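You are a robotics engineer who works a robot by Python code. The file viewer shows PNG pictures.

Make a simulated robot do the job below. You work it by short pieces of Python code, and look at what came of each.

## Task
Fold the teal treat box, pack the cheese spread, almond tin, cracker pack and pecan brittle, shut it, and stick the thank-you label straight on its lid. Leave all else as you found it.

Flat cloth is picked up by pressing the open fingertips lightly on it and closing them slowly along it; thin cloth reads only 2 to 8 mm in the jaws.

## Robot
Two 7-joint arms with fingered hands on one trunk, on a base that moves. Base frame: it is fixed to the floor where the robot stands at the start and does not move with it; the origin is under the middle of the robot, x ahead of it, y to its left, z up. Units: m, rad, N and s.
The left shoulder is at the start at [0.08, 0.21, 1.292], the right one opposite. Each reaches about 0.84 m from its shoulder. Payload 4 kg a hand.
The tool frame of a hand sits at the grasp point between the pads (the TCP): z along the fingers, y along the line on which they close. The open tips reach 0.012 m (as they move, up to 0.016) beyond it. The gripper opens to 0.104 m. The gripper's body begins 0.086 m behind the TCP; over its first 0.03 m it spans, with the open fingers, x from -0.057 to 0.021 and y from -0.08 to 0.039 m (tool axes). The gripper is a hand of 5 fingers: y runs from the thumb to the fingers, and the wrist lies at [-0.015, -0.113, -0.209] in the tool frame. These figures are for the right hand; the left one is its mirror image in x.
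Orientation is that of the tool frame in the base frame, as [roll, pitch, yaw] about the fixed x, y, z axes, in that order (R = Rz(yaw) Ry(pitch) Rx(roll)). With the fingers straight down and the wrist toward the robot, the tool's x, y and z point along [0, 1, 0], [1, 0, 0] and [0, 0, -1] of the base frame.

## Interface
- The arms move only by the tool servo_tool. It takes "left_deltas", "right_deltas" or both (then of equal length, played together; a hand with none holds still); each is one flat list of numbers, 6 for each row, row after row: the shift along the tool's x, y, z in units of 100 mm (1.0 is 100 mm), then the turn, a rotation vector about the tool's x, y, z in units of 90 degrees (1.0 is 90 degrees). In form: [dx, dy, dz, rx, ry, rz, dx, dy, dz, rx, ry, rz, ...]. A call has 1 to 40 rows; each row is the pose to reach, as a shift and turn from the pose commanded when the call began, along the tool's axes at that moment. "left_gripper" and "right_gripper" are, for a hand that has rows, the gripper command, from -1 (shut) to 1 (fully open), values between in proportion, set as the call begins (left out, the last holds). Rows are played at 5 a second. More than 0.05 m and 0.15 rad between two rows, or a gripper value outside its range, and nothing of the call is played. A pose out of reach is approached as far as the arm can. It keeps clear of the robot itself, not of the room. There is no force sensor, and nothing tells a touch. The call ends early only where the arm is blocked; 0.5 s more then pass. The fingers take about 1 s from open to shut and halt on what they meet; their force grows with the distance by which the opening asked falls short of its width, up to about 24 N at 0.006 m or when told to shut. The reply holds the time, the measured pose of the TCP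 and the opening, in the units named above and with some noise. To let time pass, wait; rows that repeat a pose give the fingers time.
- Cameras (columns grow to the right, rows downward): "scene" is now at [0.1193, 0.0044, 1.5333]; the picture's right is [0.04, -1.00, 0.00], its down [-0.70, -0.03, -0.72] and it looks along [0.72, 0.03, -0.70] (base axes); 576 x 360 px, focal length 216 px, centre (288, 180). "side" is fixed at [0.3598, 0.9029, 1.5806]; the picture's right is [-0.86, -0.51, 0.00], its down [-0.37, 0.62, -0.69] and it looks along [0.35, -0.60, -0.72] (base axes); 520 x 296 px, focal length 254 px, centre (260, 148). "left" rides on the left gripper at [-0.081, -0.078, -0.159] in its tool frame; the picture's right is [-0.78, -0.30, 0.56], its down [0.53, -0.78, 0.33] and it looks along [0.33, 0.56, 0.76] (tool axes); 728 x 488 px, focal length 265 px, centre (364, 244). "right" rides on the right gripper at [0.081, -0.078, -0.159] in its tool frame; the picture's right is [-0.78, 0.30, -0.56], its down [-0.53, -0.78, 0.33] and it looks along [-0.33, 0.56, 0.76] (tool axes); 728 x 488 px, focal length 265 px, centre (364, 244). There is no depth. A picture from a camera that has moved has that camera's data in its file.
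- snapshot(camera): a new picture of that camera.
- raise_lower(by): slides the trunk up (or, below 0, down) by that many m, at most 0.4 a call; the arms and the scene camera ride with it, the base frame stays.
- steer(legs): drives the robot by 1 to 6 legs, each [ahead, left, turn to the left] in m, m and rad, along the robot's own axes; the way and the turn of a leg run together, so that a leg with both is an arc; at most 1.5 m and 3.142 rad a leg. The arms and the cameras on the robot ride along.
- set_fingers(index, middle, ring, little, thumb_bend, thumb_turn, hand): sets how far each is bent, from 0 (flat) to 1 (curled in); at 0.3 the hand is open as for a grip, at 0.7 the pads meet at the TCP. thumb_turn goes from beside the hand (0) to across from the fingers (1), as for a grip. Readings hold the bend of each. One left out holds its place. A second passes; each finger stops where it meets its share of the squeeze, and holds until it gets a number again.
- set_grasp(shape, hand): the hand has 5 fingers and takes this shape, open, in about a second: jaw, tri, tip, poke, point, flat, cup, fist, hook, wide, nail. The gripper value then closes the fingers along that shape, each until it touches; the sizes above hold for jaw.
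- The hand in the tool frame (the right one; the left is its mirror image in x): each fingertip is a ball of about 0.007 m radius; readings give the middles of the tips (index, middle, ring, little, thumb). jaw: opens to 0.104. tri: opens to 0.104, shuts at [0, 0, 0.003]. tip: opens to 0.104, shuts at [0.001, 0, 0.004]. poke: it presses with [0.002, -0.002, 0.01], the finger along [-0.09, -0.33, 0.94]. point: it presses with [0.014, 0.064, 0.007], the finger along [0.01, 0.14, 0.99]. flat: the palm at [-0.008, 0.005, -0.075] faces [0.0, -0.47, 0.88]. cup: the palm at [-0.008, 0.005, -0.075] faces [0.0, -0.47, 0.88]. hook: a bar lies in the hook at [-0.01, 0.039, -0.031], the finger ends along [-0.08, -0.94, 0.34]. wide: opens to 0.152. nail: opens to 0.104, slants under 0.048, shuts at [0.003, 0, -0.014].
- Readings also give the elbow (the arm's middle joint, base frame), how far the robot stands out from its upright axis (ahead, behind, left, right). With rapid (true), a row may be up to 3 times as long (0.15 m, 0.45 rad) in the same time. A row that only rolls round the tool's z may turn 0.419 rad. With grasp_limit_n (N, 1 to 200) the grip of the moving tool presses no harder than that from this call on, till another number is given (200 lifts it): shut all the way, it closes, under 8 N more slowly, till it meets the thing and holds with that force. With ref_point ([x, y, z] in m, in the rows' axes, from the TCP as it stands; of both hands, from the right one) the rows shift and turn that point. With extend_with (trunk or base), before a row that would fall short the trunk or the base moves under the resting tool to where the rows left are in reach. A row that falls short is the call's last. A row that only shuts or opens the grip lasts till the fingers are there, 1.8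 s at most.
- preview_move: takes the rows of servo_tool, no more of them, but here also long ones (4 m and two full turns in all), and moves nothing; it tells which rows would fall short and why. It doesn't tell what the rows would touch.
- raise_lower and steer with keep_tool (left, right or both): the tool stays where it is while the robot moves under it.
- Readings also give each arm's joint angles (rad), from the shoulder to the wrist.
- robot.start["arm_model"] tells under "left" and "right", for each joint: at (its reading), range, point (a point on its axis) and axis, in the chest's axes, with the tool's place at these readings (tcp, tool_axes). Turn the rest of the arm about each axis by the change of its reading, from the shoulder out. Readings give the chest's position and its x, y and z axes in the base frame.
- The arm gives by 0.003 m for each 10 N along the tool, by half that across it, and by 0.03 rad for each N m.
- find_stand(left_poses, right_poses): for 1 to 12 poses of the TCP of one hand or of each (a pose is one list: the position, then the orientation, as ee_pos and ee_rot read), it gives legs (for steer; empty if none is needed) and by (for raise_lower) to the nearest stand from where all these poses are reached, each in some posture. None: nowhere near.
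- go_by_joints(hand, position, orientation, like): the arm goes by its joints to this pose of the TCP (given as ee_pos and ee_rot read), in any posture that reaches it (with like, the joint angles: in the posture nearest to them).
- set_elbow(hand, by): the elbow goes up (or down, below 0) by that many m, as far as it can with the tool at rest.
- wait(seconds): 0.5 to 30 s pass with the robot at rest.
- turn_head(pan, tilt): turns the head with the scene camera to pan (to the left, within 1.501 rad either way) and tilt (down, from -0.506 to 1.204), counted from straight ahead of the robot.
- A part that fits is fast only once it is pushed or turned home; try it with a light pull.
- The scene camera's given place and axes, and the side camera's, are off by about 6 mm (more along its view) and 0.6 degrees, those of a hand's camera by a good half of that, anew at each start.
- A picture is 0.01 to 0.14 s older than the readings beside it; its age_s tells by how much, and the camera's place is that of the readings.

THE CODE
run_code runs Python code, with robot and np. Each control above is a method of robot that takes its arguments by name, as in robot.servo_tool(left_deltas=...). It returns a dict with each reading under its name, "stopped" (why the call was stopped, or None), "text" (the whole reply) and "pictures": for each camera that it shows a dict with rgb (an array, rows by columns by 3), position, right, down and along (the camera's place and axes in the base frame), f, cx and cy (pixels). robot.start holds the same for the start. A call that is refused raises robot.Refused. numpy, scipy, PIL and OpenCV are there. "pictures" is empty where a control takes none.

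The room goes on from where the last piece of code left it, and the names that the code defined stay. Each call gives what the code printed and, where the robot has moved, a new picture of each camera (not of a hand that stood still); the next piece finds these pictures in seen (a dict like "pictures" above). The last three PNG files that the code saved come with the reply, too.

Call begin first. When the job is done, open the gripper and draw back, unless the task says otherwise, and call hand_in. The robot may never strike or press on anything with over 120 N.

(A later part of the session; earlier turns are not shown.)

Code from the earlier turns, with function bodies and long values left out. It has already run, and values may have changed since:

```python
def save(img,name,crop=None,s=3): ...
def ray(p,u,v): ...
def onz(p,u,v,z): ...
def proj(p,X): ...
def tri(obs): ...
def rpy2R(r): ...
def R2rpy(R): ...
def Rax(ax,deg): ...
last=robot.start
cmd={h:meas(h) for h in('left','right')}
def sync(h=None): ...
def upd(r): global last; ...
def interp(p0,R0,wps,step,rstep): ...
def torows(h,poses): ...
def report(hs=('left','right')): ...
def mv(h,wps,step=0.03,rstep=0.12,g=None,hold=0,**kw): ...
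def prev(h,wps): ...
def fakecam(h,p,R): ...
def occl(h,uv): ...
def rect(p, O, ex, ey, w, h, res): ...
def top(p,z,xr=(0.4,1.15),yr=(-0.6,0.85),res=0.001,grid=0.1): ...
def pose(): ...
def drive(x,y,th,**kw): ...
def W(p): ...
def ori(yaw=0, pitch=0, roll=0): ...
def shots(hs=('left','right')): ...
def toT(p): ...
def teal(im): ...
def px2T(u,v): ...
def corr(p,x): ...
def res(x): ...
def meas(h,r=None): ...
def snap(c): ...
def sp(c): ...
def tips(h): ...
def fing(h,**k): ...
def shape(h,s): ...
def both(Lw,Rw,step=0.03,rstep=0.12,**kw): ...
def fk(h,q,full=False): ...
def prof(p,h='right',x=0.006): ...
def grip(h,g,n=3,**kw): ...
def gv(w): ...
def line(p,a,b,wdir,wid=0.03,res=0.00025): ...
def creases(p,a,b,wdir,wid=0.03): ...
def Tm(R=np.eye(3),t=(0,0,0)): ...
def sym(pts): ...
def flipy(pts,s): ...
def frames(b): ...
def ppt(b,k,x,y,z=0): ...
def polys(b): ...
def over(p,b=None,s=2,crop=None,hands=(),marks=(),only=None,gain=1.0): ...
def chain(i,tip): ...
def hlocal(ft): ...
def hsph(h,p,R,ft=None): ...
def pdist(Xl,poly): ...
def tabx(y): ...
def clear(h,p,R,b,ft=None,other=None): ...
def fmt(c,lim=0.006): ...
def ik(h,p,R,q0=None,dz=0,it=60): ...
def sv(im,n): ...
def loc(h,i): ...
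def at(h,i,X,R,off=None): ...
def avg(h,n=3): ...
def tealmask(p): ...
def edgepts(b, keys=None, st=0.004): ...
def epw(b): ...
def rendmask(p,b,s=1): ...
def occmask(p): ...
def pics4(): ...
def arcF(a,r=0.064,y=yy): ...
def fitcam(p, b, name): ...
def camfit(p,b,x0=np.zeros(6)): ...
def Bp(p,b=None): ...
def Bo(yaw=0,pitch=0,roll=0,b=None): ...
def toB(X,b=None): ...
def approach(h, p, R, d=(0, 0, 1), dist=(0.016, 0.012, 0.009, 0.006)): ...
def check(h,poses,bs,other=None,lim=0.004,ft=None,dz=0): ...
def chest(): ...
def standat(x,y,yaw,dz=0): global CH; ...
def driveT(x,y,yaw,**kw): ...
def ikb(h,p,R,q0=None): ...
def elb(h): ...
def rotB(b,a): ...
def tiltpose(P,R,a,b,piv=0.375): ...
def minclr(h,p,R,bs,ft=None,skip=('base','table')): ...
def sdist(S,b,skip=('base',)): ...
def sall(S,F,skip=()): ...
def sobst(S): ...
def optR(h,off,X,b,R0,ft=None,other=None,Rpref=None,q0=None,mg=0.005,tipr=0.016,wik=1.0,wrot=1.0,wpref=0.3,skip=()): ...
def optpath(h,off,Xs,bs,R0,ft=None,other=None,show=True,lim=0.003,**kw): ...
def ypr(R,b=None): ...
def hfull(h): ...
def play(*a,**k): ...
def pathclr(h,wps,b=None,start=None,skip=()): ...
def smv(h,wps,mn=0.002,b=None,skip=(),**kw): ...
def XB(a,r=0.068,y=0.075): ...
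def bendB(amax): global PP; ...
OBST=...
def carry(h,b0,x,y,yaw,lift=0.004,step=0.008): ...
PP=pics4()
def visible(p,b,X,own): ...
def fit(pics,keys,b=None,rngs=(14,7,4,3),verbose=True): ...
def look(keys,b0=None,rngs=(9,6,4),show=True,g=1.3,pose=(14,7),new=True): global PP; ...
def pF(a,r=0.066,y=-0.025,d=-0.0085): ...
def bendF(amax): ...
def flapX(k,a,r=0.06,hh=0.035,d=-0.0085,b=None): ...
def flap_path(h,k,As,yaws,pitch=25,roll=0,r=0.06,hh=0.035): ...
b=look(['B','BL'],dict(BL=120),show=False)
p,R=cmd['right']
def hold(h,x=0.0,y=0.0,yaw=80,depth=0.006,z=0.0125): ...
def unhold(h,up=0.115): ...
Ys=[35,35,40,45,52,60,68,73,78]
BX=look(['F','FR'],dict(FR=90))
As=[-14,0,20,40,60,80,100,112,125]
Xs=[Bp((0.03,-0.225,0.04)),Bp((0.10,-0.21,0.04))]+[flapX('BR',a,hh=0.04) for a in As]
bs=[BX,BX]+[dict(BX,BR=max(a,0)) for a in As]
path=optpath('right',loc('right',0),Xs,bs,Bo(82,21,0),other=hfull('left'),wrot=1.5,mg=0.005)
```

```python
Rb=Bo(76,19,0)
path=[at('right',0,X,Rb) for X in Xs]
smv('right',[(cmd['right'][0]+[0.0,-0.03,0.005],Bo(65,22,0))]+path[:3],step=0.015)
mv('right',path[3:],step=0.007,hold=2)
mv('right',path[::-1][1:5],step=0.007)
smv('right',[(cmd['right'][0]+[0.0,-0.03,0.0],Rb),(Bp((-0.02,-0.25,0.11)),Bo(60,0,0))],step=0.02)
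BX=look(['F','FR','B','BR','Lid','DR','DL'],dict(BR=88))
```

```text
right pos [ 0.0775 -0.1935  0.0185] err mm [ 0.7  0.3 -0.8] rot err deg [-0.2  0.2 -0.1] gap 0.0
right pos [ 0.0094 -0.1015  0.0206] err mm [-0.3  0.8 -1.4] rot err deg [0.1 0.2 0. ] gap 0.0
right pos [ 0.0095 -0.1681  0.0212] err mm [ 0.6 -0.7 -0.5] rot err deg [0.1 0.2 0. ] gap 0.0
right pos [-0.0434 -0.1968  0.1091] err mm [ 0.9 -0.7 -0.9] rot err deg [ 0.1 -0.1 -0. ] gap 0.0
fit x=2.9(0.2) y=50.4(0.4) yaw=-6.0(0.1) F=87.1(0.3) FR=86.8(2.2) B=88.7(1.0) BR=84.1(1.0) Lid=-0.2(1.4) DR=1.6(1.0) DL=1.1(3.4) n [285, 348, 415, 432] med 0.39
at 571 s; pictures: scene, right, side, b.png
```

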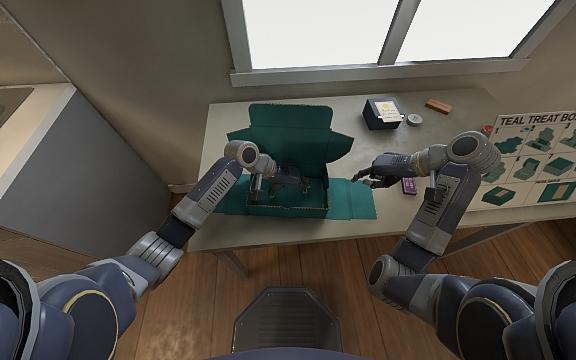

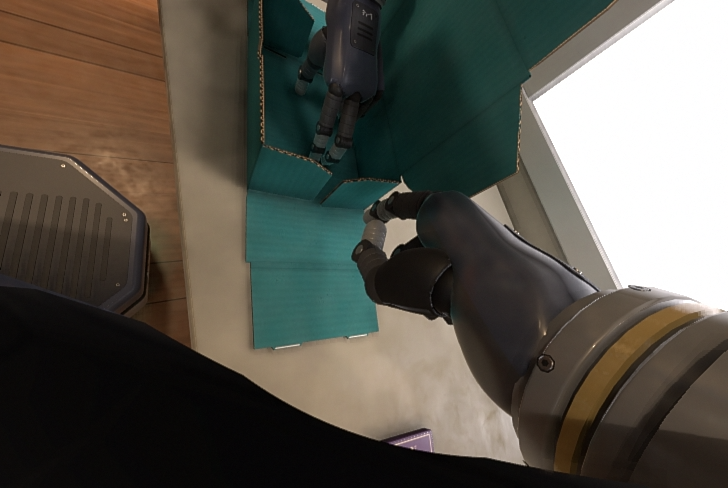

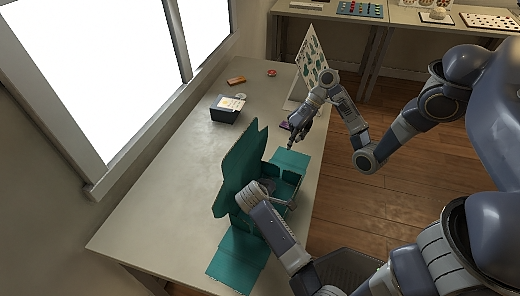

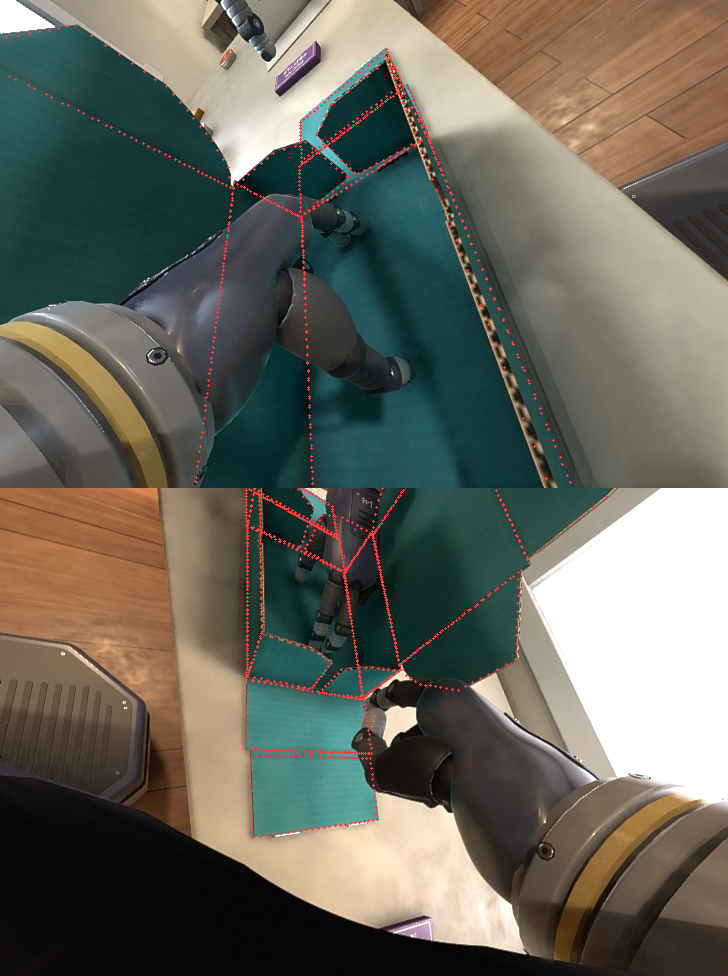

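```python
Rb=Bo(70,22,0)
smv('right',[at('right',0,Bp((0.018,-0.15,0.04)),Rb)],step=0.015)
pb=[at('right',0,flapX('BR',a,hh=0.04),Rb) for a in (85,100,115,131)]
pf=[at('right',0,flapX('FR',a,hh=0.04),Bo(76,22,0)) for a in (80,100,115,129)]
print(fmt(clear('right',*pb[-1],dict(BX,BR=131),other=hfull('left'))),'|',fmt(clear('right',*pf[-1],dict(BX,FR=129),other=hfull('left'))))
mv('right',pb,step=0.007,hold=3);mv('right',pb[::-1][1:]+[at('right',0,Bp((0.0,-0.145,0.04)),Rb)],step=0.007,quiet=True)
mv('right',pf,step=0.007,hold=3);mv('right',pf[::-1][1:]+[at('right',0,Bp((-0.01,-0.16,0.04)),Rb)],step=0.007,quiet=True)
smv('right',[(Bp((-0.04,-0.23,0.11)),Bo(50,8,0))],step=0.02)
BX=look(['F','FR','B','BR'],dict(BR=90,FR=90))
```

```text
right pos [-0.0067 -0.1574  0.0141] err mm [ 1.6  0.6 -2.4] rot err deg [ 0.2  0.  -0.1] gap 0.0
BR/index3:0 FR/thumb3:4 other middle2/index3:10 | FR/index3:0 other index2/index3:29
right pos [ 0.0081 -0.0945  0.0186] err mm [ 1.1 -1.1  0. ] rot err deg [0.2 0.  0.2] gap 0.096
right pos [-0.0399 -0.0921  0.0184] err mm [-0.1 -1.4 -1.6] rot err deg [ 0.2  0.2 -0.1] gap 0.0001
right pos [-0.0597 -0.1751  0.108 ] err mm [ 1.2 -0.9 -2. ] rot err deg [ 0.3 -0.  -0. ] gap 0.0961
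fit x=3.5(0.2) y=50.4(0.5) yaw=-6.0(0.1) F=86.4(0.3) FR=91.7(2.1) B=83.8(0.2) BR=93.8(1.1) n [298, 399, 412, 434] med 0.43
at 590 s; pictures: scene, right, side, b.png
```

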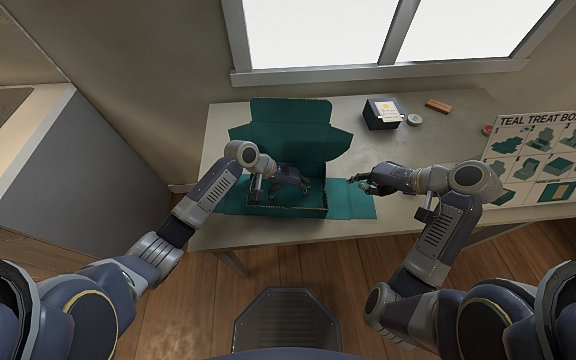

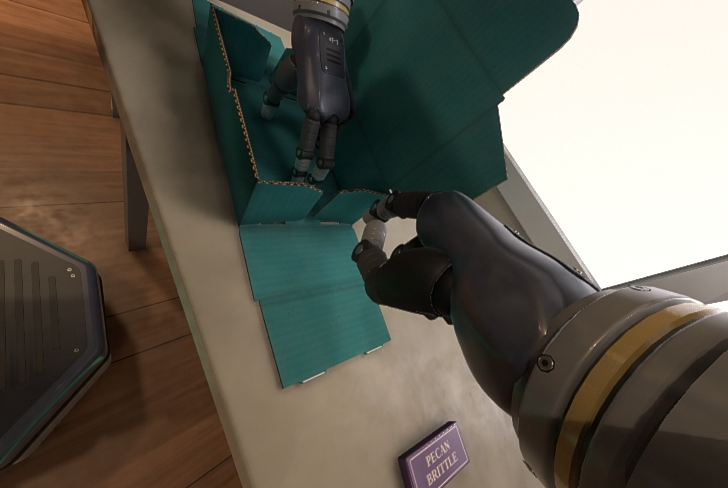

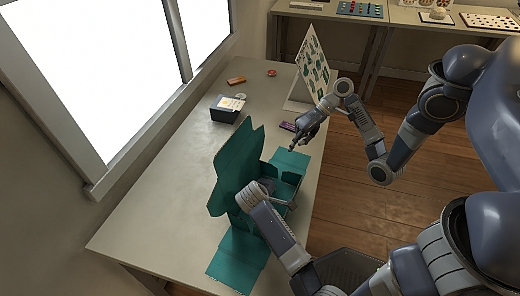

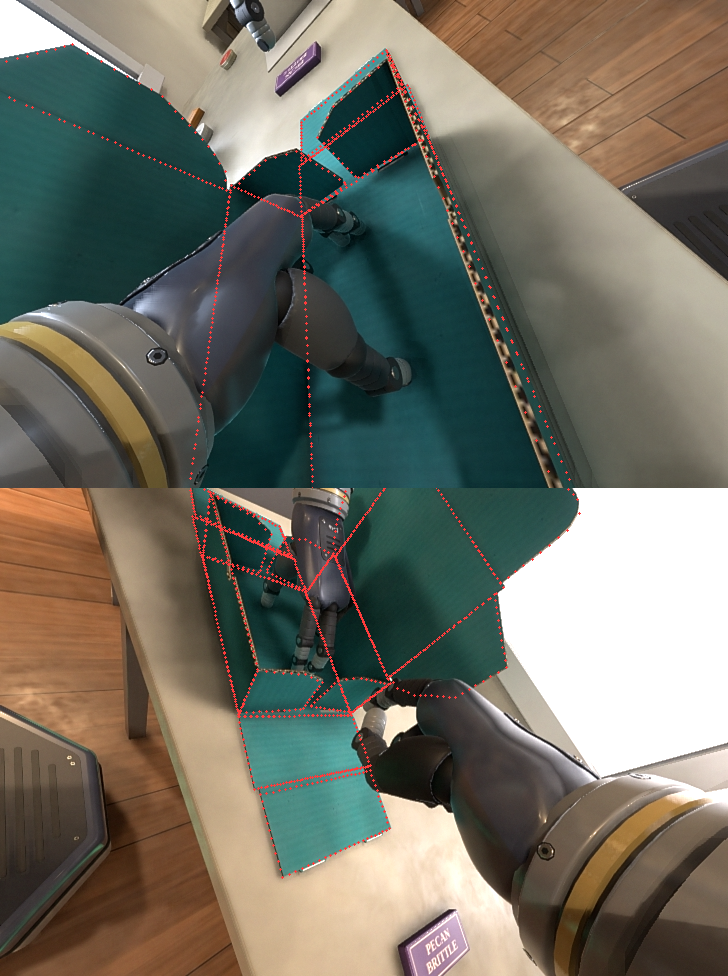

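```python
def XB(a,r=0.066,y=-0.10): return ppt(dict(BX,B=a),'B',r,y,-0.0085)
Xs=[Bp((0.05,-0.21,0.055)),Bp((0.105,-0.17,0.06)),XB(72),XB(84),XB(90),XB(94)]
bs=[BX]*4+[dict(BX,B=90),dict(BX,B=93)]
path=optpath('right',loc('right',0),Xs,bs,Bo(85,22,0),other=hfull('left'),wrot=2,mg=0.004)
smv('right',path[:3],step=0.015)
mv('right',path[3:],step=0.004,hold=5)
b=look(['F','B'],dict(B=92),show=False)
mv('right',path[2:5][::-1],step=0.002)
BX=look(['F','B','BR','BL'],dict(B=87))
```

```text
[ 0.05  -0.21   0.055] ypr [80, 21, -5] lim 0.29 c0.2 
[ 0.105 -0.17   0.06 ] ypr [80, 21, -5] lim 0.45 c0.0 
[ 0.105 -0.1    0.061] ypr [84, 22, 1] lim 0.46 c0.2 
[ 0.092 -0.1    0.066] ypr [87, 23, 7] lim 0.36 c0.2 B/index3:-0 Lid/index3:1 Lid/index2:1 DR/index2:1 DR/index3:1 B/index2:1
[ 0.085 -0.1    0.067] ypr [87, 23, 7] lim 0.35 c0.0 B/index3:0 Lid/index3:2 Lid/index2:3 DR/index2:3 DR/index3:3
[ 0.08  -0.1    0.067] ypr [87, 23, 7] lim 0.34 c0.0 B/index3:-1 Lid/index3:2 Lid/index2:2 DR/index3:2 DR/index2:2 B/index2:3
right pos [ 0.1008 -0.1188  0.037 ] err mm [ 1.5  0.1 -1.3] rot err deg [ 0.1  0.1 -0.3] gap 0.0961
right pos [ 0.0788 -0.1157  0.0427] err mm [ 0.4 -0.8  1. ] rot err deg [-0.1  0.   0.2] gap 0.0961
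fit x=2.8(0.3) y=49.7(0.5) yaw=-6.1(0.1) F=86.7(0.3) B=91.8(0.1) n [261, 273, 376, 339] med 0.5
right pos [ 0.0988 -0.1191  0.0366] err mm [-0.5 -0.2 -1.7] rot err deg [0.2 0.  0. ] gap 0.0961
fit x=2.6(0.3) y=48.9(0.4) yaw=-6.1(0.1) F=86.9(0.3) B=91.8(0.1) BR=93.5(1.4) BL=88.5(30.0) n [249, 269, 372, 352] med 0.51
at 603 s; pictures: scene, right, left, side, b.png
```

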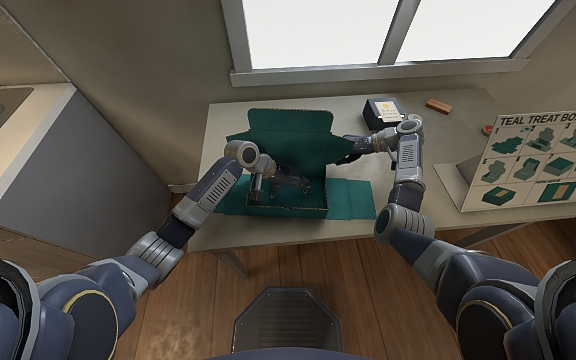

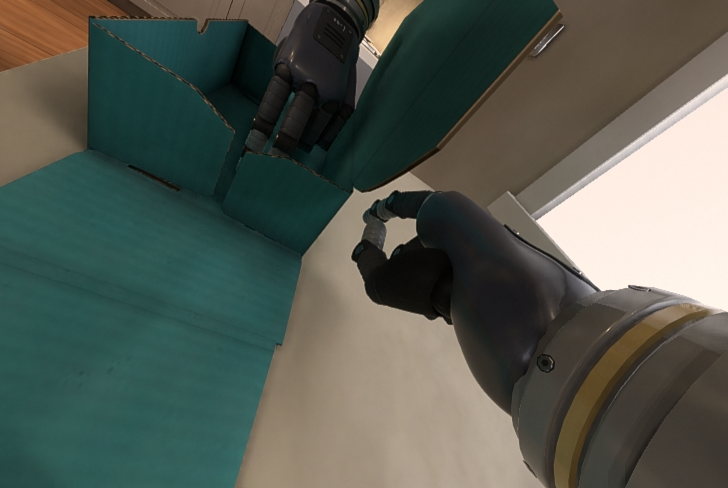

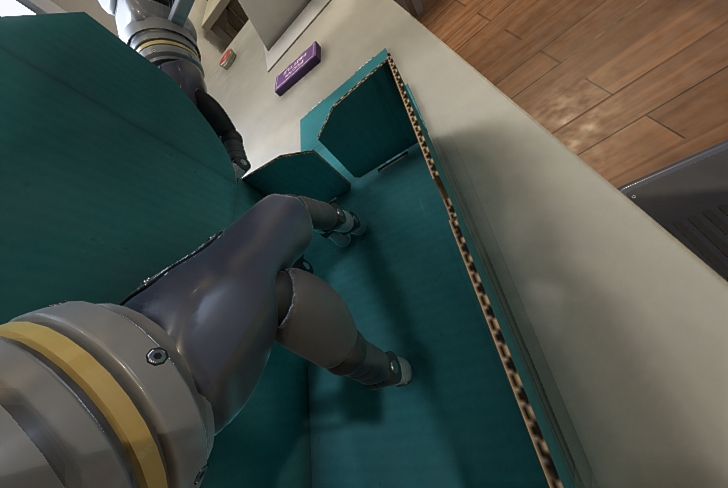

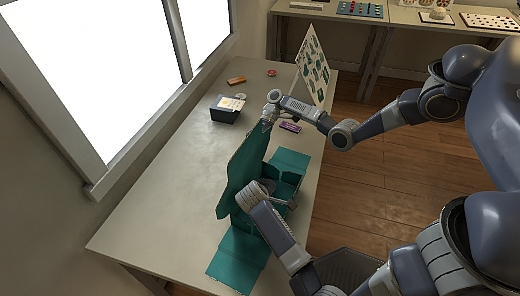

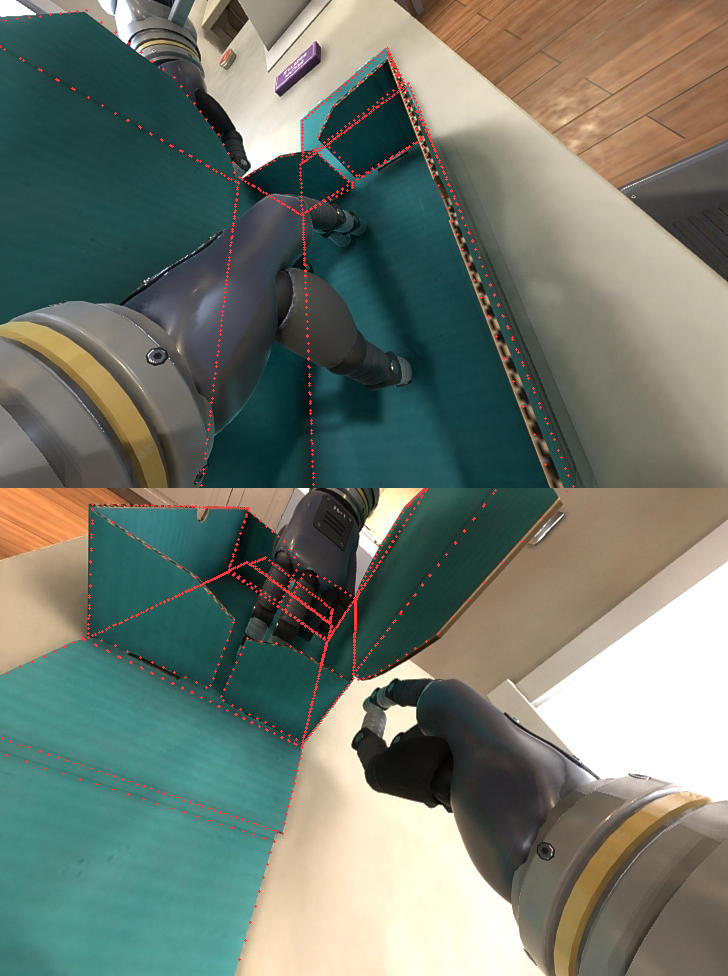

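```python
smv('right',[path[1],path[0],(Bp((-0.04,-0.23,0.10)),Bo(50,15,0))],step=0.015,quiet=True)
Rn=Bo(45,25,0)
def XL(a): return ppt(dict(BX,B=a),'B',0.11,-0.10,0.0085)
smv('right',[at('right',0,XL(105)+[0,-0.02,0],Rn),at('right',0,XL(96),Rn)],step=0.012,quiet=True)
mv('right',[at('right',0,XL(88),Rn)],step=0.002,hold=3)
mv('right',[at('right',0,XL(97),Rn)],step=0.003,quiet=True)
smv('right',[(Bp((-0.07,-0.20,0.13)),Bo(35,10,0))],step=0.02,quiet=True)
unhold('left')
smv('left',[(Bp((-0.03,0.22,0.14)),Bo(-60,8,0))],step=0.02,quiet=True)
shape('left','flat');shape('right','jaw');upd(robot.wait(seconds=2));grip('right',gv(0.05),4)
BX=look(['F','B','Lid','FL','BL','FR','BR','DL','DR'],dict(B=88))
```

```text
right pos [ 0.0285 -0.1053  0.0837] err mm [ 0.2 -0.1 -1.4] rot err deg [0.2 0.3 0.2] gap 0.0002
fit x=3.3(0.2) y=51.7(0.4) yaw=-6.1(0.1) F=86.4(0.4) B=86.8(1.1) Lid=1.4(1.5) FL=90.3(1.7) BL=89.1(1.1) FR=93.5(1.3) BR=93.3(1.0) DL=1.8(2.4) DR=-0.3(1.4) n [571, 481, 532, 418] med 0.47
at 630 s; pictures: scene, right, left, side, b.png
```

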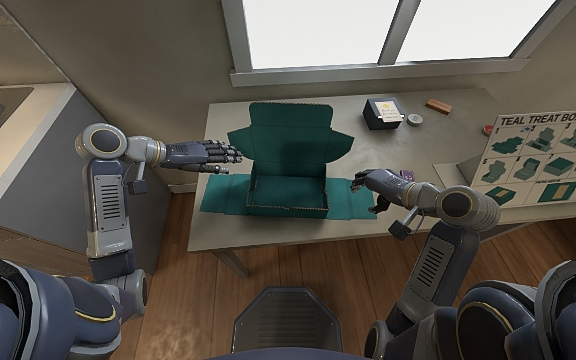

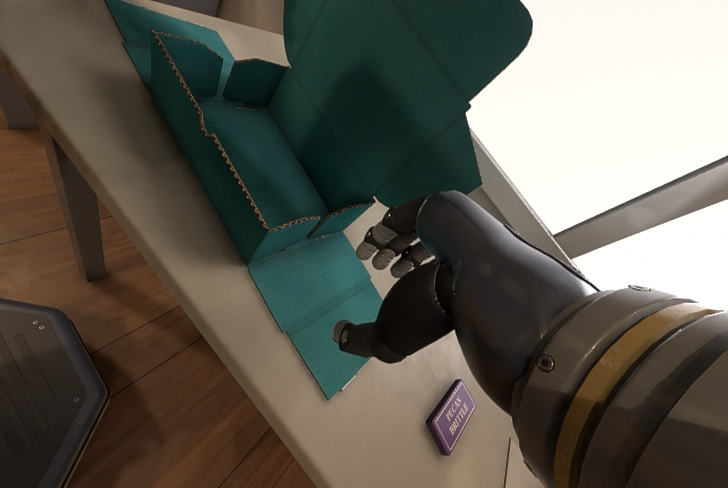

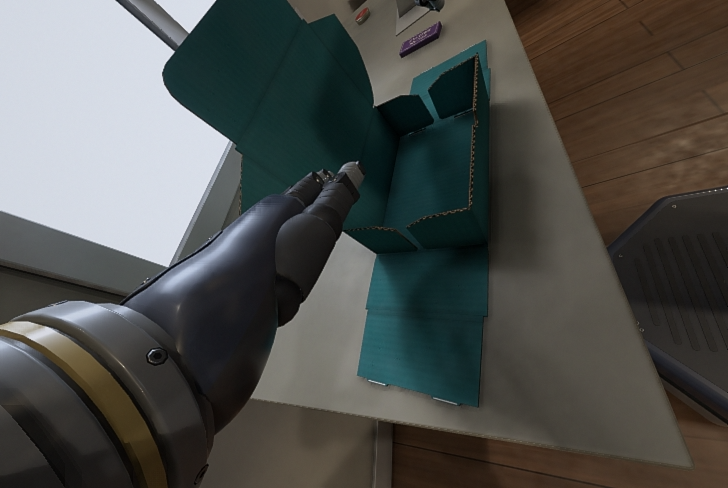

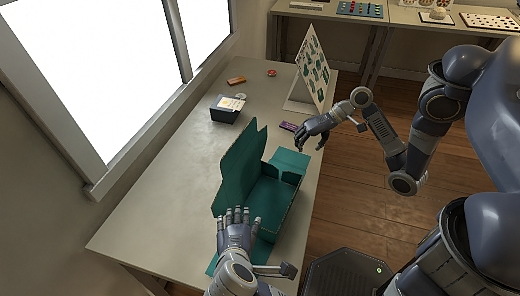

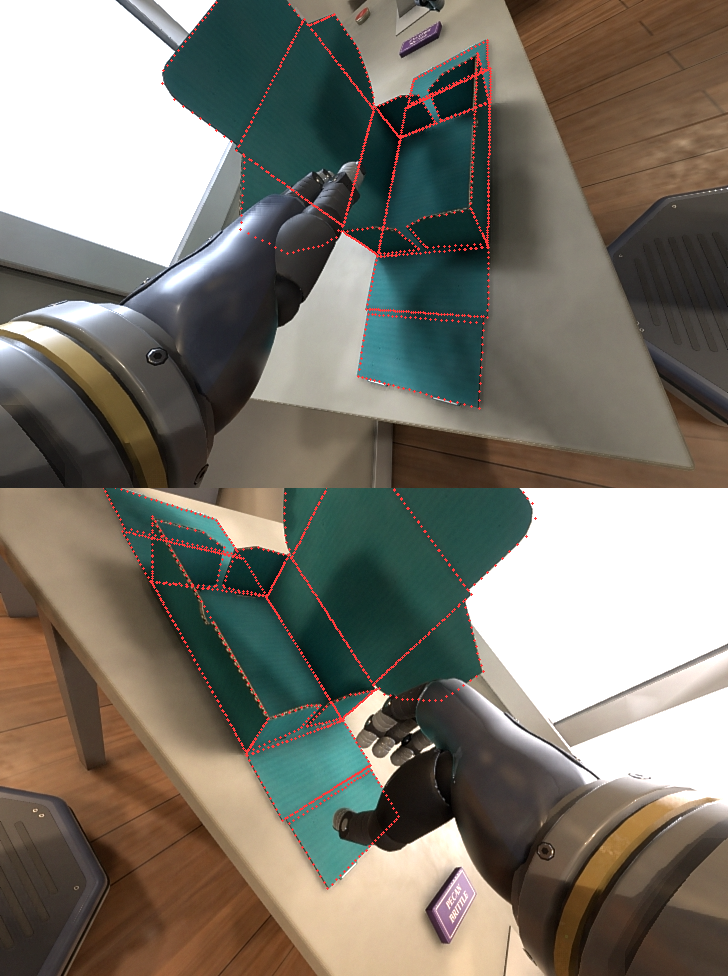

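```python
print(onz(PP[0],690,468,0),onz(PP[0],255,398,0))
smv('left',[at('left',1,Bp((-0.03,0.335,0.08)),Bo(-72,18,0))],step=0.025)
Rg=Bo(3,0,0);Pg=Bp((-0.0795,0.045,0.056))
smv('right',[(Bp((-0.08,-0.05,0.14)),Rg),(Pg+[0,0,0.08],Rg),(Pg,Rg)],step=0.018)
grip('right',-1,5,grasp_limit_n=22)
def tilt2(P,R,pit,rol,b,piv=(0.072,-0.28,0)):
    o=Bp(piv,b);M=Rax(Rax([0,0,1],b['yaw'])@[1,0,0],rol)@rotB(b,pit);return (o+M@(P-o),M@R)
mv('right',[tilt2(Pg,Rg,7,2,BX),tilt2(Pg,Rg,14,4,BX)],step=0.006)
c=tilt2(Bp((0,0,0)),Rg,14,4,BX)[0]
PP=pics4()
bl=fit(PP,['x','y','yaw','z','tilt','roll'],dict(BX,x=c[0],y=c[1],z=c[2],tilt=14,roll=3),rngs=(25,14,7))
bl=fit(PP,['x','y','yaw','z','tilt','roll','F','B'],bl,rngs=(9,6,4))
sv(np.vstack([over(PP[0],bl,1,gain=1.3),over(PP[1],bl,1,gain=1.5)]),'b.png');print(polys(bl)['IL'])
```

```text
[-0.1603  0.3526  0.    ] [0.3042 0.3709 0.    ]
left pos [-0.0209  0.4782  0.0285] err mm [-0.8 -0.7 -1. ] rot err deg [-0.1 -0.1 -0.1] gap 0.0001
right pos [-0.0704  0.1046  0.055 ] err mm [ 0.6 -0.2 -1. ] rot err deg [0.1 0.2 0. ] gap 0.05
right pos [-0.0539  0.0952  0.1122] err mm [-0.1 -0.6 -1.2] rot err deg [-0.2  0.  -0. ] gap 0.0001
fit x=-11.2(0.4) y=42.5(0.4) yaw=-9.9(0.2) z=29.2(0.5) tilt=24.6(0.2) roll=0.3(0.2) n [404, 280, 365, 403] med 0.68
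fit x=-11.3(0.4) y=41.6(0.5) yaw=-10.1(0.2) z=30.8(0.5) tilt=23.2(0.2) roll=0.1(0.2) F=85.5(0.7) B=84.3(0.3) n [410, 289, 373, 417] med 0.36
[[-0.0417  0.2549  0.0611]
 [-0.0261  0.3293  0.0603]
 [ 0.1025  0.3064  0.0044]
 [ 0.0913  0.2312  0.0032]]
at 644 s; pictures: scene, right, left, side, b.png
```

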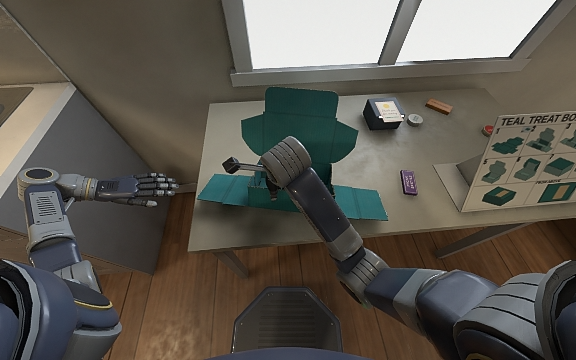

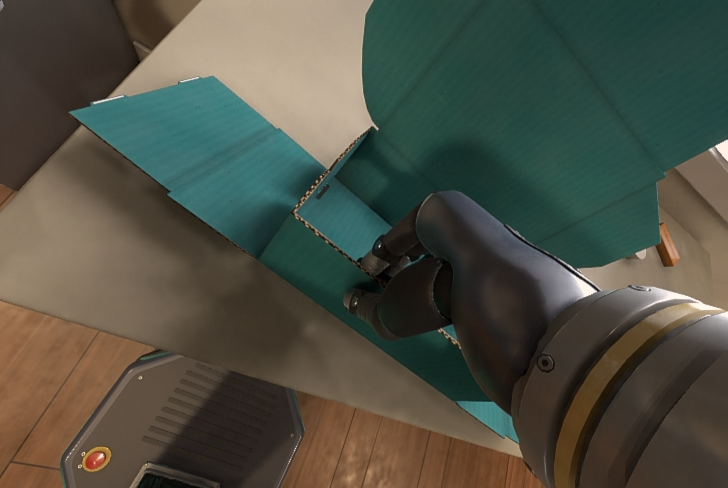

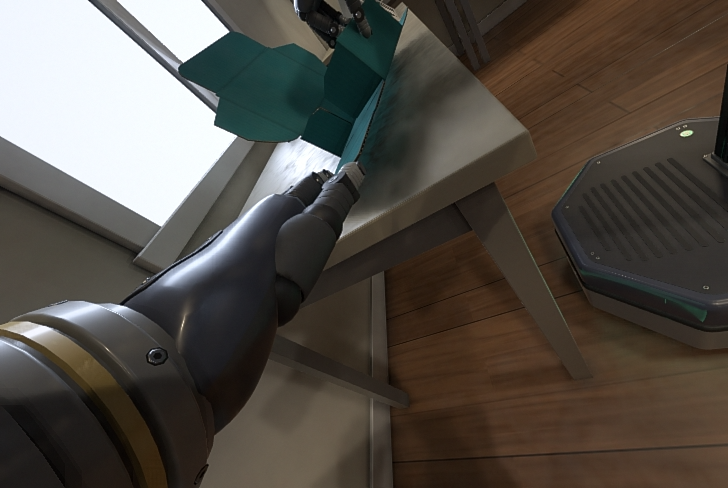

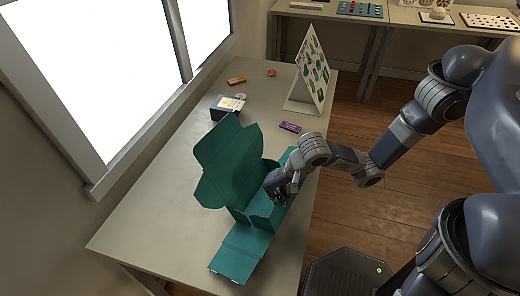

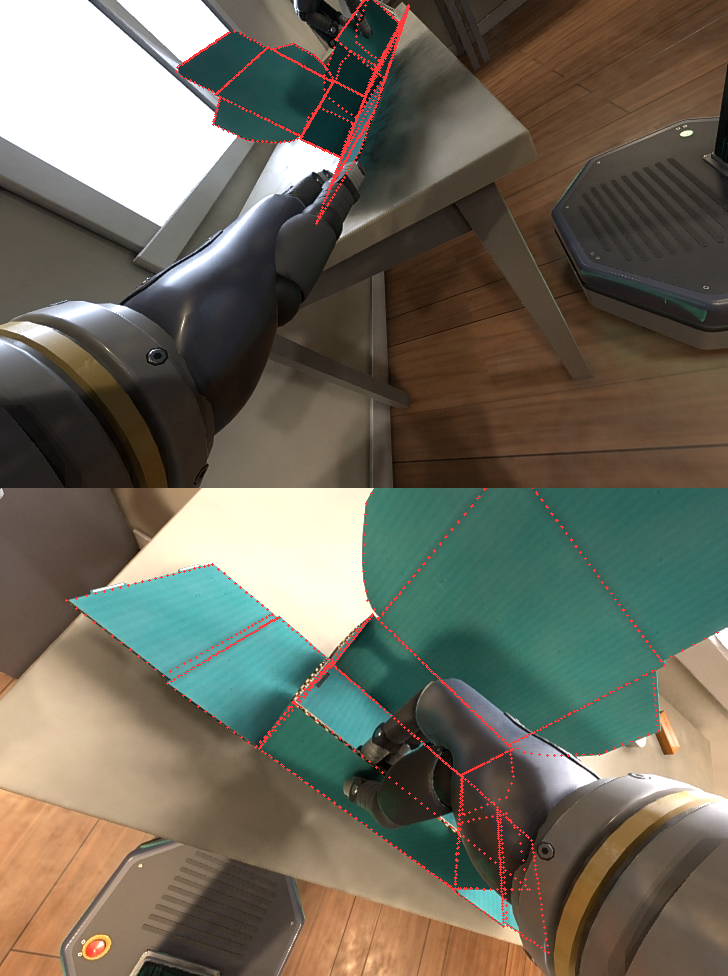

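```python
def sobst(S):
    d=np.hypot(np.maximum(np.maximum(tabx(S[:,1])-S[:,0],S[:,1]-0.362-0.039*S[:,0]),0),np.maximum(S[:,2],0))-S[:,3]
    for c,hs,yw in OBST:
        Xl=abs((S[:,:3]-c)@Rax([0,0,1],yw))-hs
        d=np.minimum(d,np.linalg.norm(np.maximum(Xl,0),axis=1)+np.minimum(Xl.max(1),0)-S[:,3])
    return d
RLf=ori(-80,22,0);dL=Rax([0,0,1],-80)@[1,0,0];Xe=np.array((0.008,0.29,0.0125))
wp=[at('left',1,Xe-dL*0.09+[0,0,0.03],RLf),at('left',1,Xe-dL*0.075,RLf),at('left',1,Xe,RLf)]
check('left',wp,[bl]*3,None,0.01)
smv('left',wp,b=bl,step=0.01)
mv('right',[tilt2(Pg,Rg,7,2,BX),(Pg+[0,0,0.010],Rg)],step=0.006)
grip('right',gv(0.05),4)
p,R=cmd['right'];mv('right',[(p+[0,0,0.07],R)],step=0.012,quiet=True)
PP=pics4()
b=fit(PP,['x','y','yaw','z','tilt','roll'],dict(BX,yaw=-8,z=0.012,tilt=0,roll=3),rngs=(25,14,7))
b=fit(PP,['x','y','yaw','z','tilt','roll','F','B','EL'],b,rngs=(9,6,4))
sv(np.vstack([over(PP[0],b,1,gain=1.3),over(PP[1],b,1,gain=1.5)]),'b.png')
```

```text
[-0.08   0.409 -0.015] ik 0.000/0.26 
  [-0.076  0.395 -0.045] ik 0.000/0.31 table/middle3:5 table/ring3:6 table/index3:8 table/little3:10
  [-0.055  0.322 -0.045] ik 0.000/0.42 IL/ring2:4 IL/ring3:5 table/middle3:5 table/ring3:6 table/index3:8 IL/index1:9 IL/index2:9 table/little3:10
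left pos [-0.0178  0.3787 -0.0455] err mm [-0.6  0.6 -1. ] rot err deg [ 0.4  0.1 -0.1] gap 0.0001
right pos [-0.07    0.105   0.0637] err mm [ 1.   0.1 -2.3] rot err deg [0.2 0.1 0.1] gap 0.0001
fit x=-9.8(0.4) y=44.0(0.5) yaw=-12.6(0.2) z=3.8(0.3) tilt=3.8(0.2) roll=-0.1(0.2) n [303, 350, 346, 438] med 0.85
fit x=-11.7(0.5) y=44.2(0.5) yaw=-11.9(0.1) z=4.4(0.3) tilt=2.6(0.2) roll=0.1(0.1) F=90.2(0.6) B=82.7(0.3) EL=9.1(0.6) n [342, 424, 350, 458] med 0.35
at 655 s; pictures: scene, right, left, side, b.png
```

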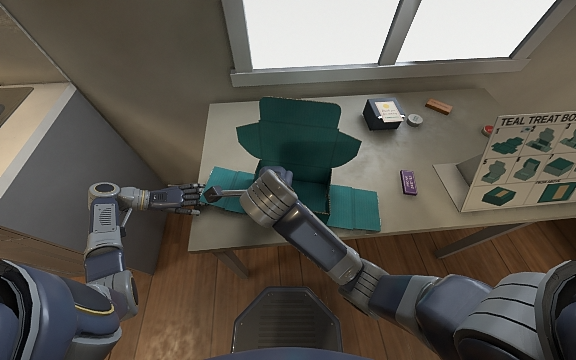

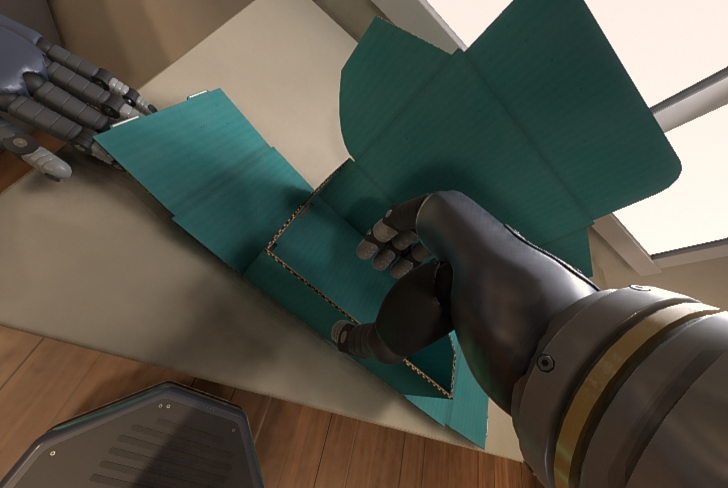

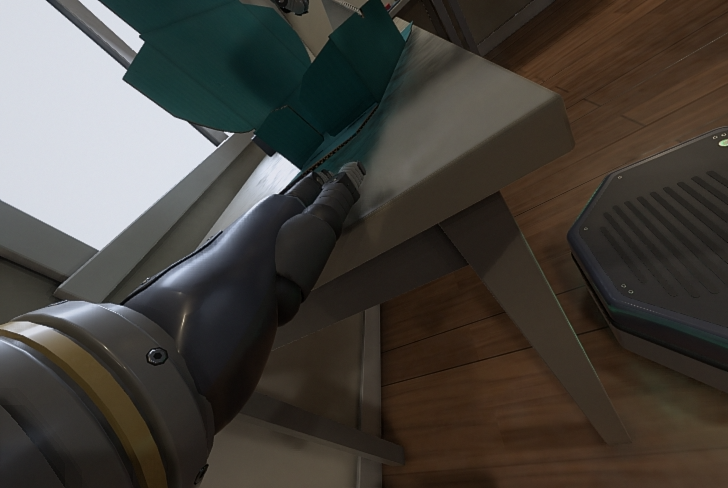

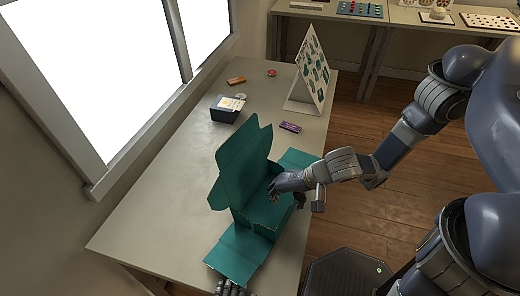

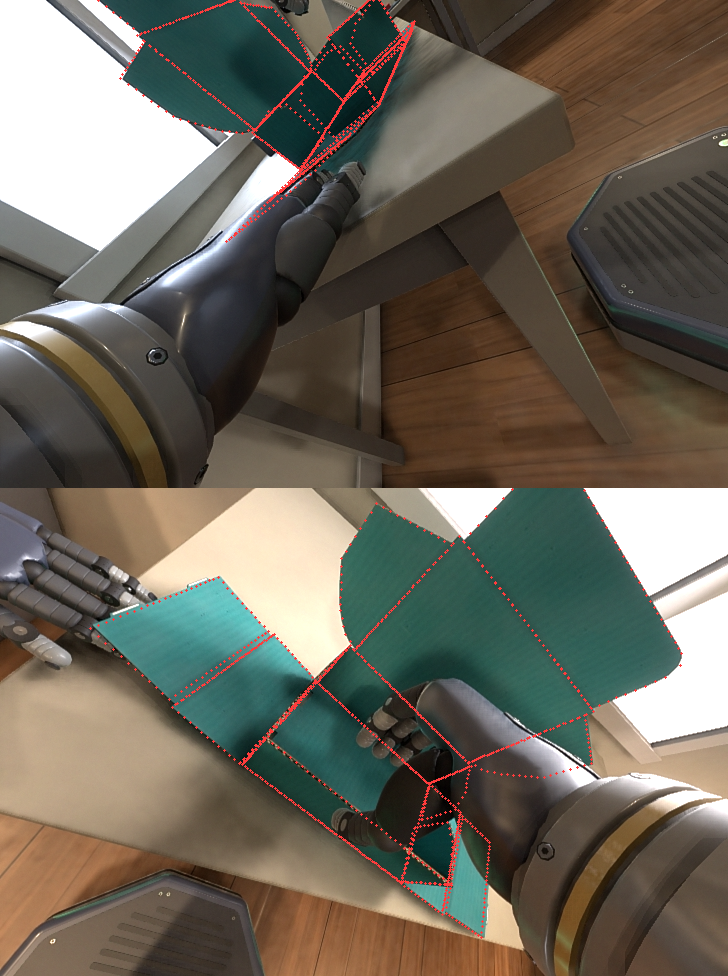

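```python
BX=dict(b,z=0,tilt=0,roll=0)
smv('right',[(Bp((-0.03,-0.06,0.14)),Bo(70,0,0))],step=0.02,quiet=True)
shape('right','tri');upd(robot.wait(seconds=2))
hold('right',x=0.0,y=-0.035,yaw=80)
BX=look(['F','B','EL','IL'],dict(EL=10,IL=0))
print(toB(tips('left')),ypr(meas('left')[1]),last['right_joint angles'])
```

```text
right bias mm [ 0.7  0.1 -1.2] sd [1.  0.5 0.6]
right pos [-0.0177  0.0098  0.0121] err mm [ 1.3 -0.2  5.6] rot err deg [ 1.  -0.7 -0.1] gap 0.1023
fit x=-11.4(0.2) y=44.4(0.4) yaw=-12.1(0.1) F=88.8(0.3) B=83.7(0.2) EL=11.4(0.6) IL=4.8(1.5) n [345, 307, 414, 471] med 0.37
[[-0.0586  0.2451  0.0141]
 [-0.0341  0.2456  0.0098]
 [-0.0171  0.2609  0.0142]
 [-0.0059  0.2926  0.0178]
 [-0.1029  0.2752  0.021 ]] [-68, 22, 0] [-0.014, 0.243, -0.155, 1.583, 0.613, -1.475, -1.025]
at 665 s; pictures: scene, right, side, b.png
```

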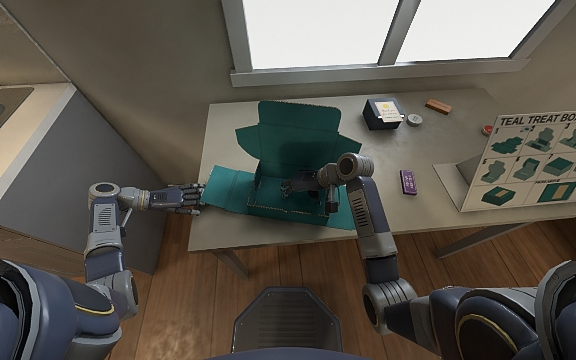

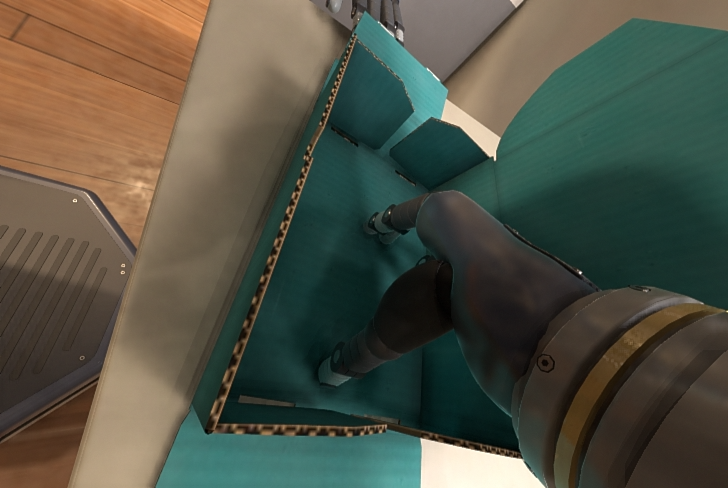

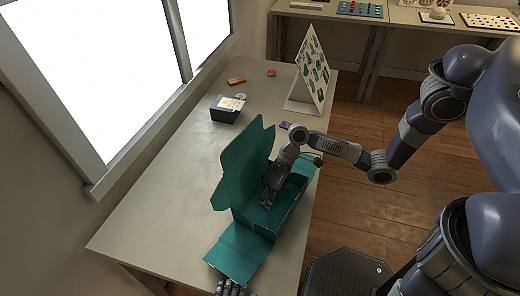

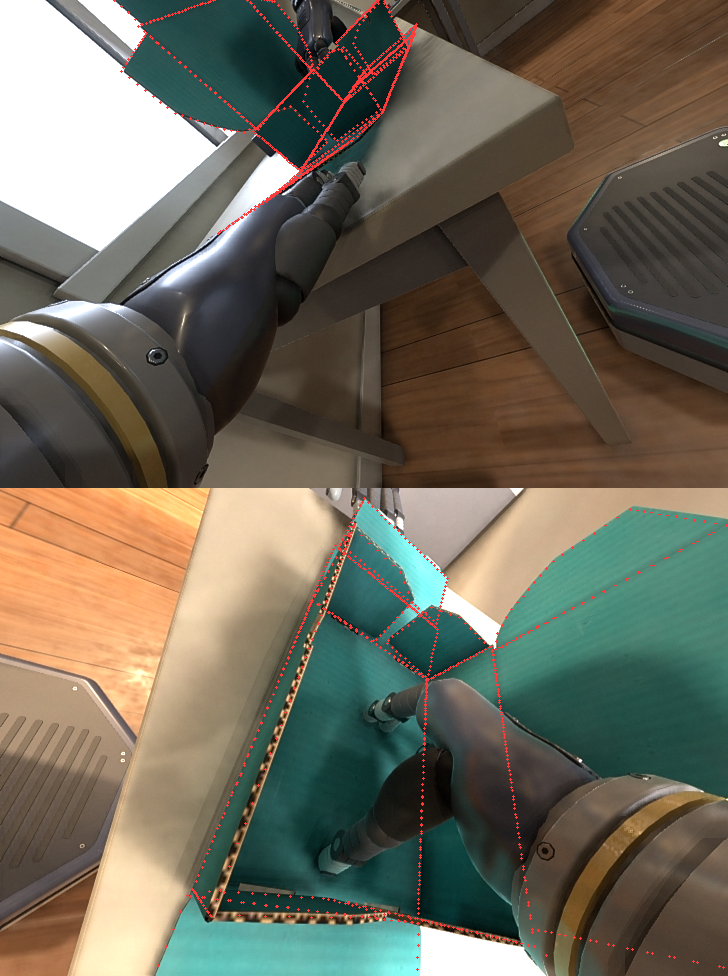

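```python
def wingX(s,E,S,I,r=0.045,x=-0.015,d=-0.0085):
    bb=dict(BX,**{'E'+s:E,'S'+s:S,'I'+s:I});return ppt(bb,'I'+s,r,-x if s=='L' else x,d),bb
tab=[(16,-70,23,-0.032,-0.02),(24,-74,25,-0.027,-0.014),(34,-78,28,-0.022,-0.01),(45,-82,32,-0.018,-0.0085),(56,-84,35,-0.015,-0.0085),(66,-85,35,-0.015,-0.0085)]
poses=[];bs=[]
for E,yw,pt,x,d in tab:
    X,bb=wingX('L',E,4,4,x=x,d=d);poses.append(at('left',1,X,Bo(yw,pt,0)));bs.append(bb)
check('left',poses,bs,hfull('right'),0.008)
mv('left',poses,step=0.008)
b=look(['F','B','EL','SL','IL'],dict(EL=64,SL=5,IL=5),rngs=(14,9,6,4))
```

```text
[-0.073  0.329 -0.031] ik 0.000/0.36 IL/index2:3 IL/index3:4 IL/middle2:7 IL/middle3:8
  [-0.062  0.322 -0.011] ik 0.000/0.33 IL/index2:2 IL/index3:2 IL/middle2:5 IL/middle3:5
  [-0.05   0.309  0.009] ik 0.000/0.28 IL/middle3:2 IL/index3:2 IL/index2:5 IL/middle2:5 IL/ring3:7
  [-0.04   0.289  0.024] ik 0.000/0.22 IL/middle3:0 IL/index3:3 IL/ring3:7 IL/middle2:8
  [-0.034  0.267  0.036] ik 0.000/0.21 IL/middle3:0 IL/index3:6
  [-0.033  0.248  0.047] ik 0.000/0.24 IL/middle3:0 IL/index3:7
left pos [0.0057 0.2933 0.0478] err mm [-2.8 -0.1  0.6] rot err deg [ 0.3  0.1 -0. ] gap 0.096
fit x=-11.5(0.2) y=43.8(0.4) yaw=-12.1(0.1) F=88.5(0.3) B=83.7(0.1) EL=66.3(1.6) SL=3.0(18.4) IL=8.3(18.0) n [452, 329, 412, 425] med 0.47
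at 669 s; pictures: scene, right, left, side, b.png
```

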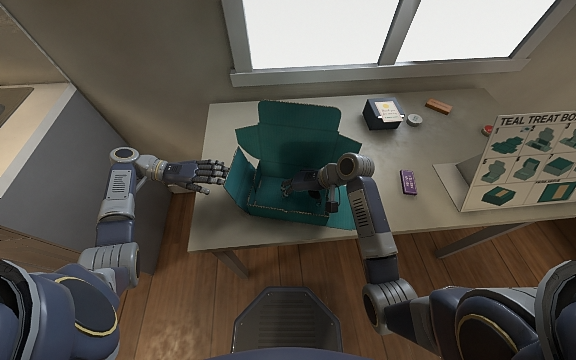

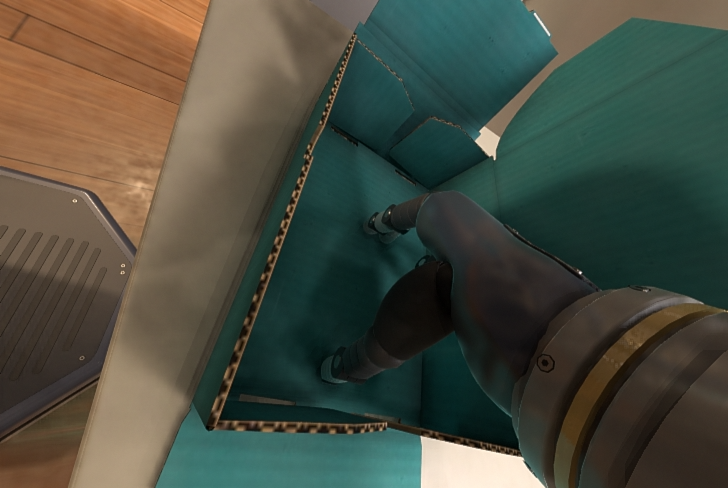

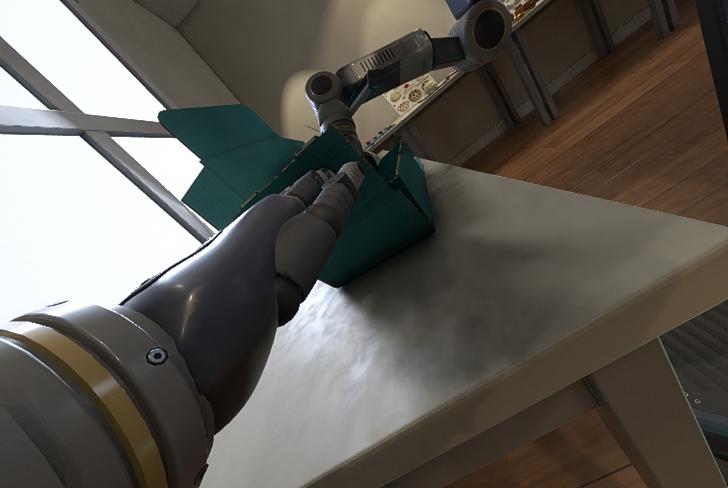

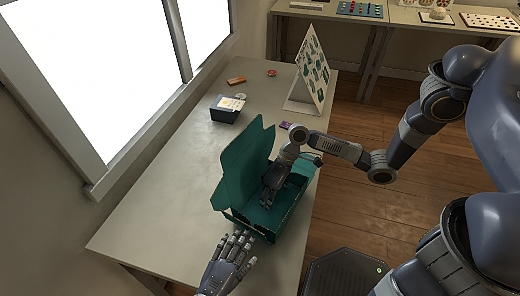

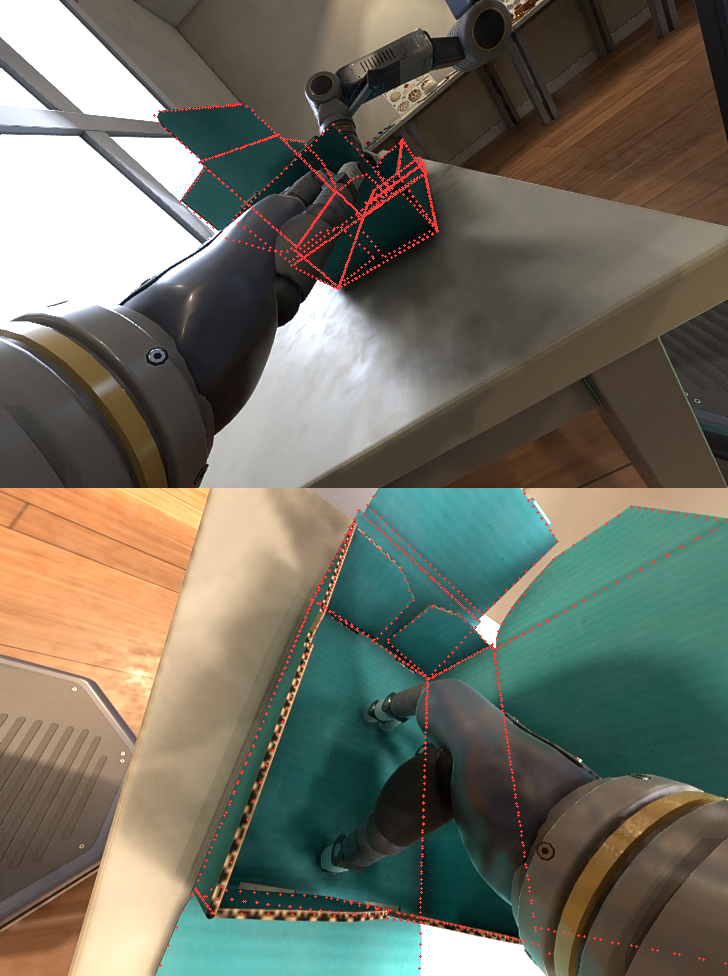

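```python
BX=b
tab=[(76,5,6,33),(85,6,7,30),(90,10,10,26),(90,18,18,22),(90,26,26,18)]
poses=[];bs=[]
for E,S,I,pt in tab:
    X,bb=wingX('L',E,S,I,r=0.052,x=-0.008);poses.append(at('left',1,X,Bo(-85,pt,0)));bs.append(bb)
check('left',poses,bs,hfull('right'),0.008)
mv('left',poses,step=0.006);report(['right'])
b=look(['F','B','EL','SL','IL','FL','BL'],dict(EL=89,SL=25,IL=25),rngs=(9,6,4))
```

```text
[-0.026  0.229  0.061] ik 0.000/0.29 IL/middle3:0
  [-0.026  0.209  0.069] ik 0.000/0.36 IL/middle3:0
  [-0.027  0.195  0.074] ik 0.000/0.42 IL/middle3:0
  [-0.027  0.184  0.075] ik 0.000/0.47 IL/middle3:0
  [-0.027  0.175  0.073] ik 0.000/0.51 IL/middle3:0 IL/index3:7
left pos [-0.0036  0.2206  0.074 ] err mm [-2.  -0.1  1. ] rot err deg [-0.4  0.1 -0.1] gap 0.096
right pos [-0.0169  0.0098  0.013 ] err mm [ 2.  -0.2  6.5] rot err deg [ 1.2 -0.8 -0. ] gap 0.0924
fit x=-10.8(0.2) y=44.7(0.4) yaw=-12.2(0.1) F=88.6(0.3) B=83.8(0.1) EL=90.5(1.4) SL=63.6(19.2) IL=-15.7(20.6) FL=83.3(1.9) BL=90.5(4.5) n [455, 305, 419, 366] med 0.4
at 675 s; pictures: scene, left, side, b.png
```

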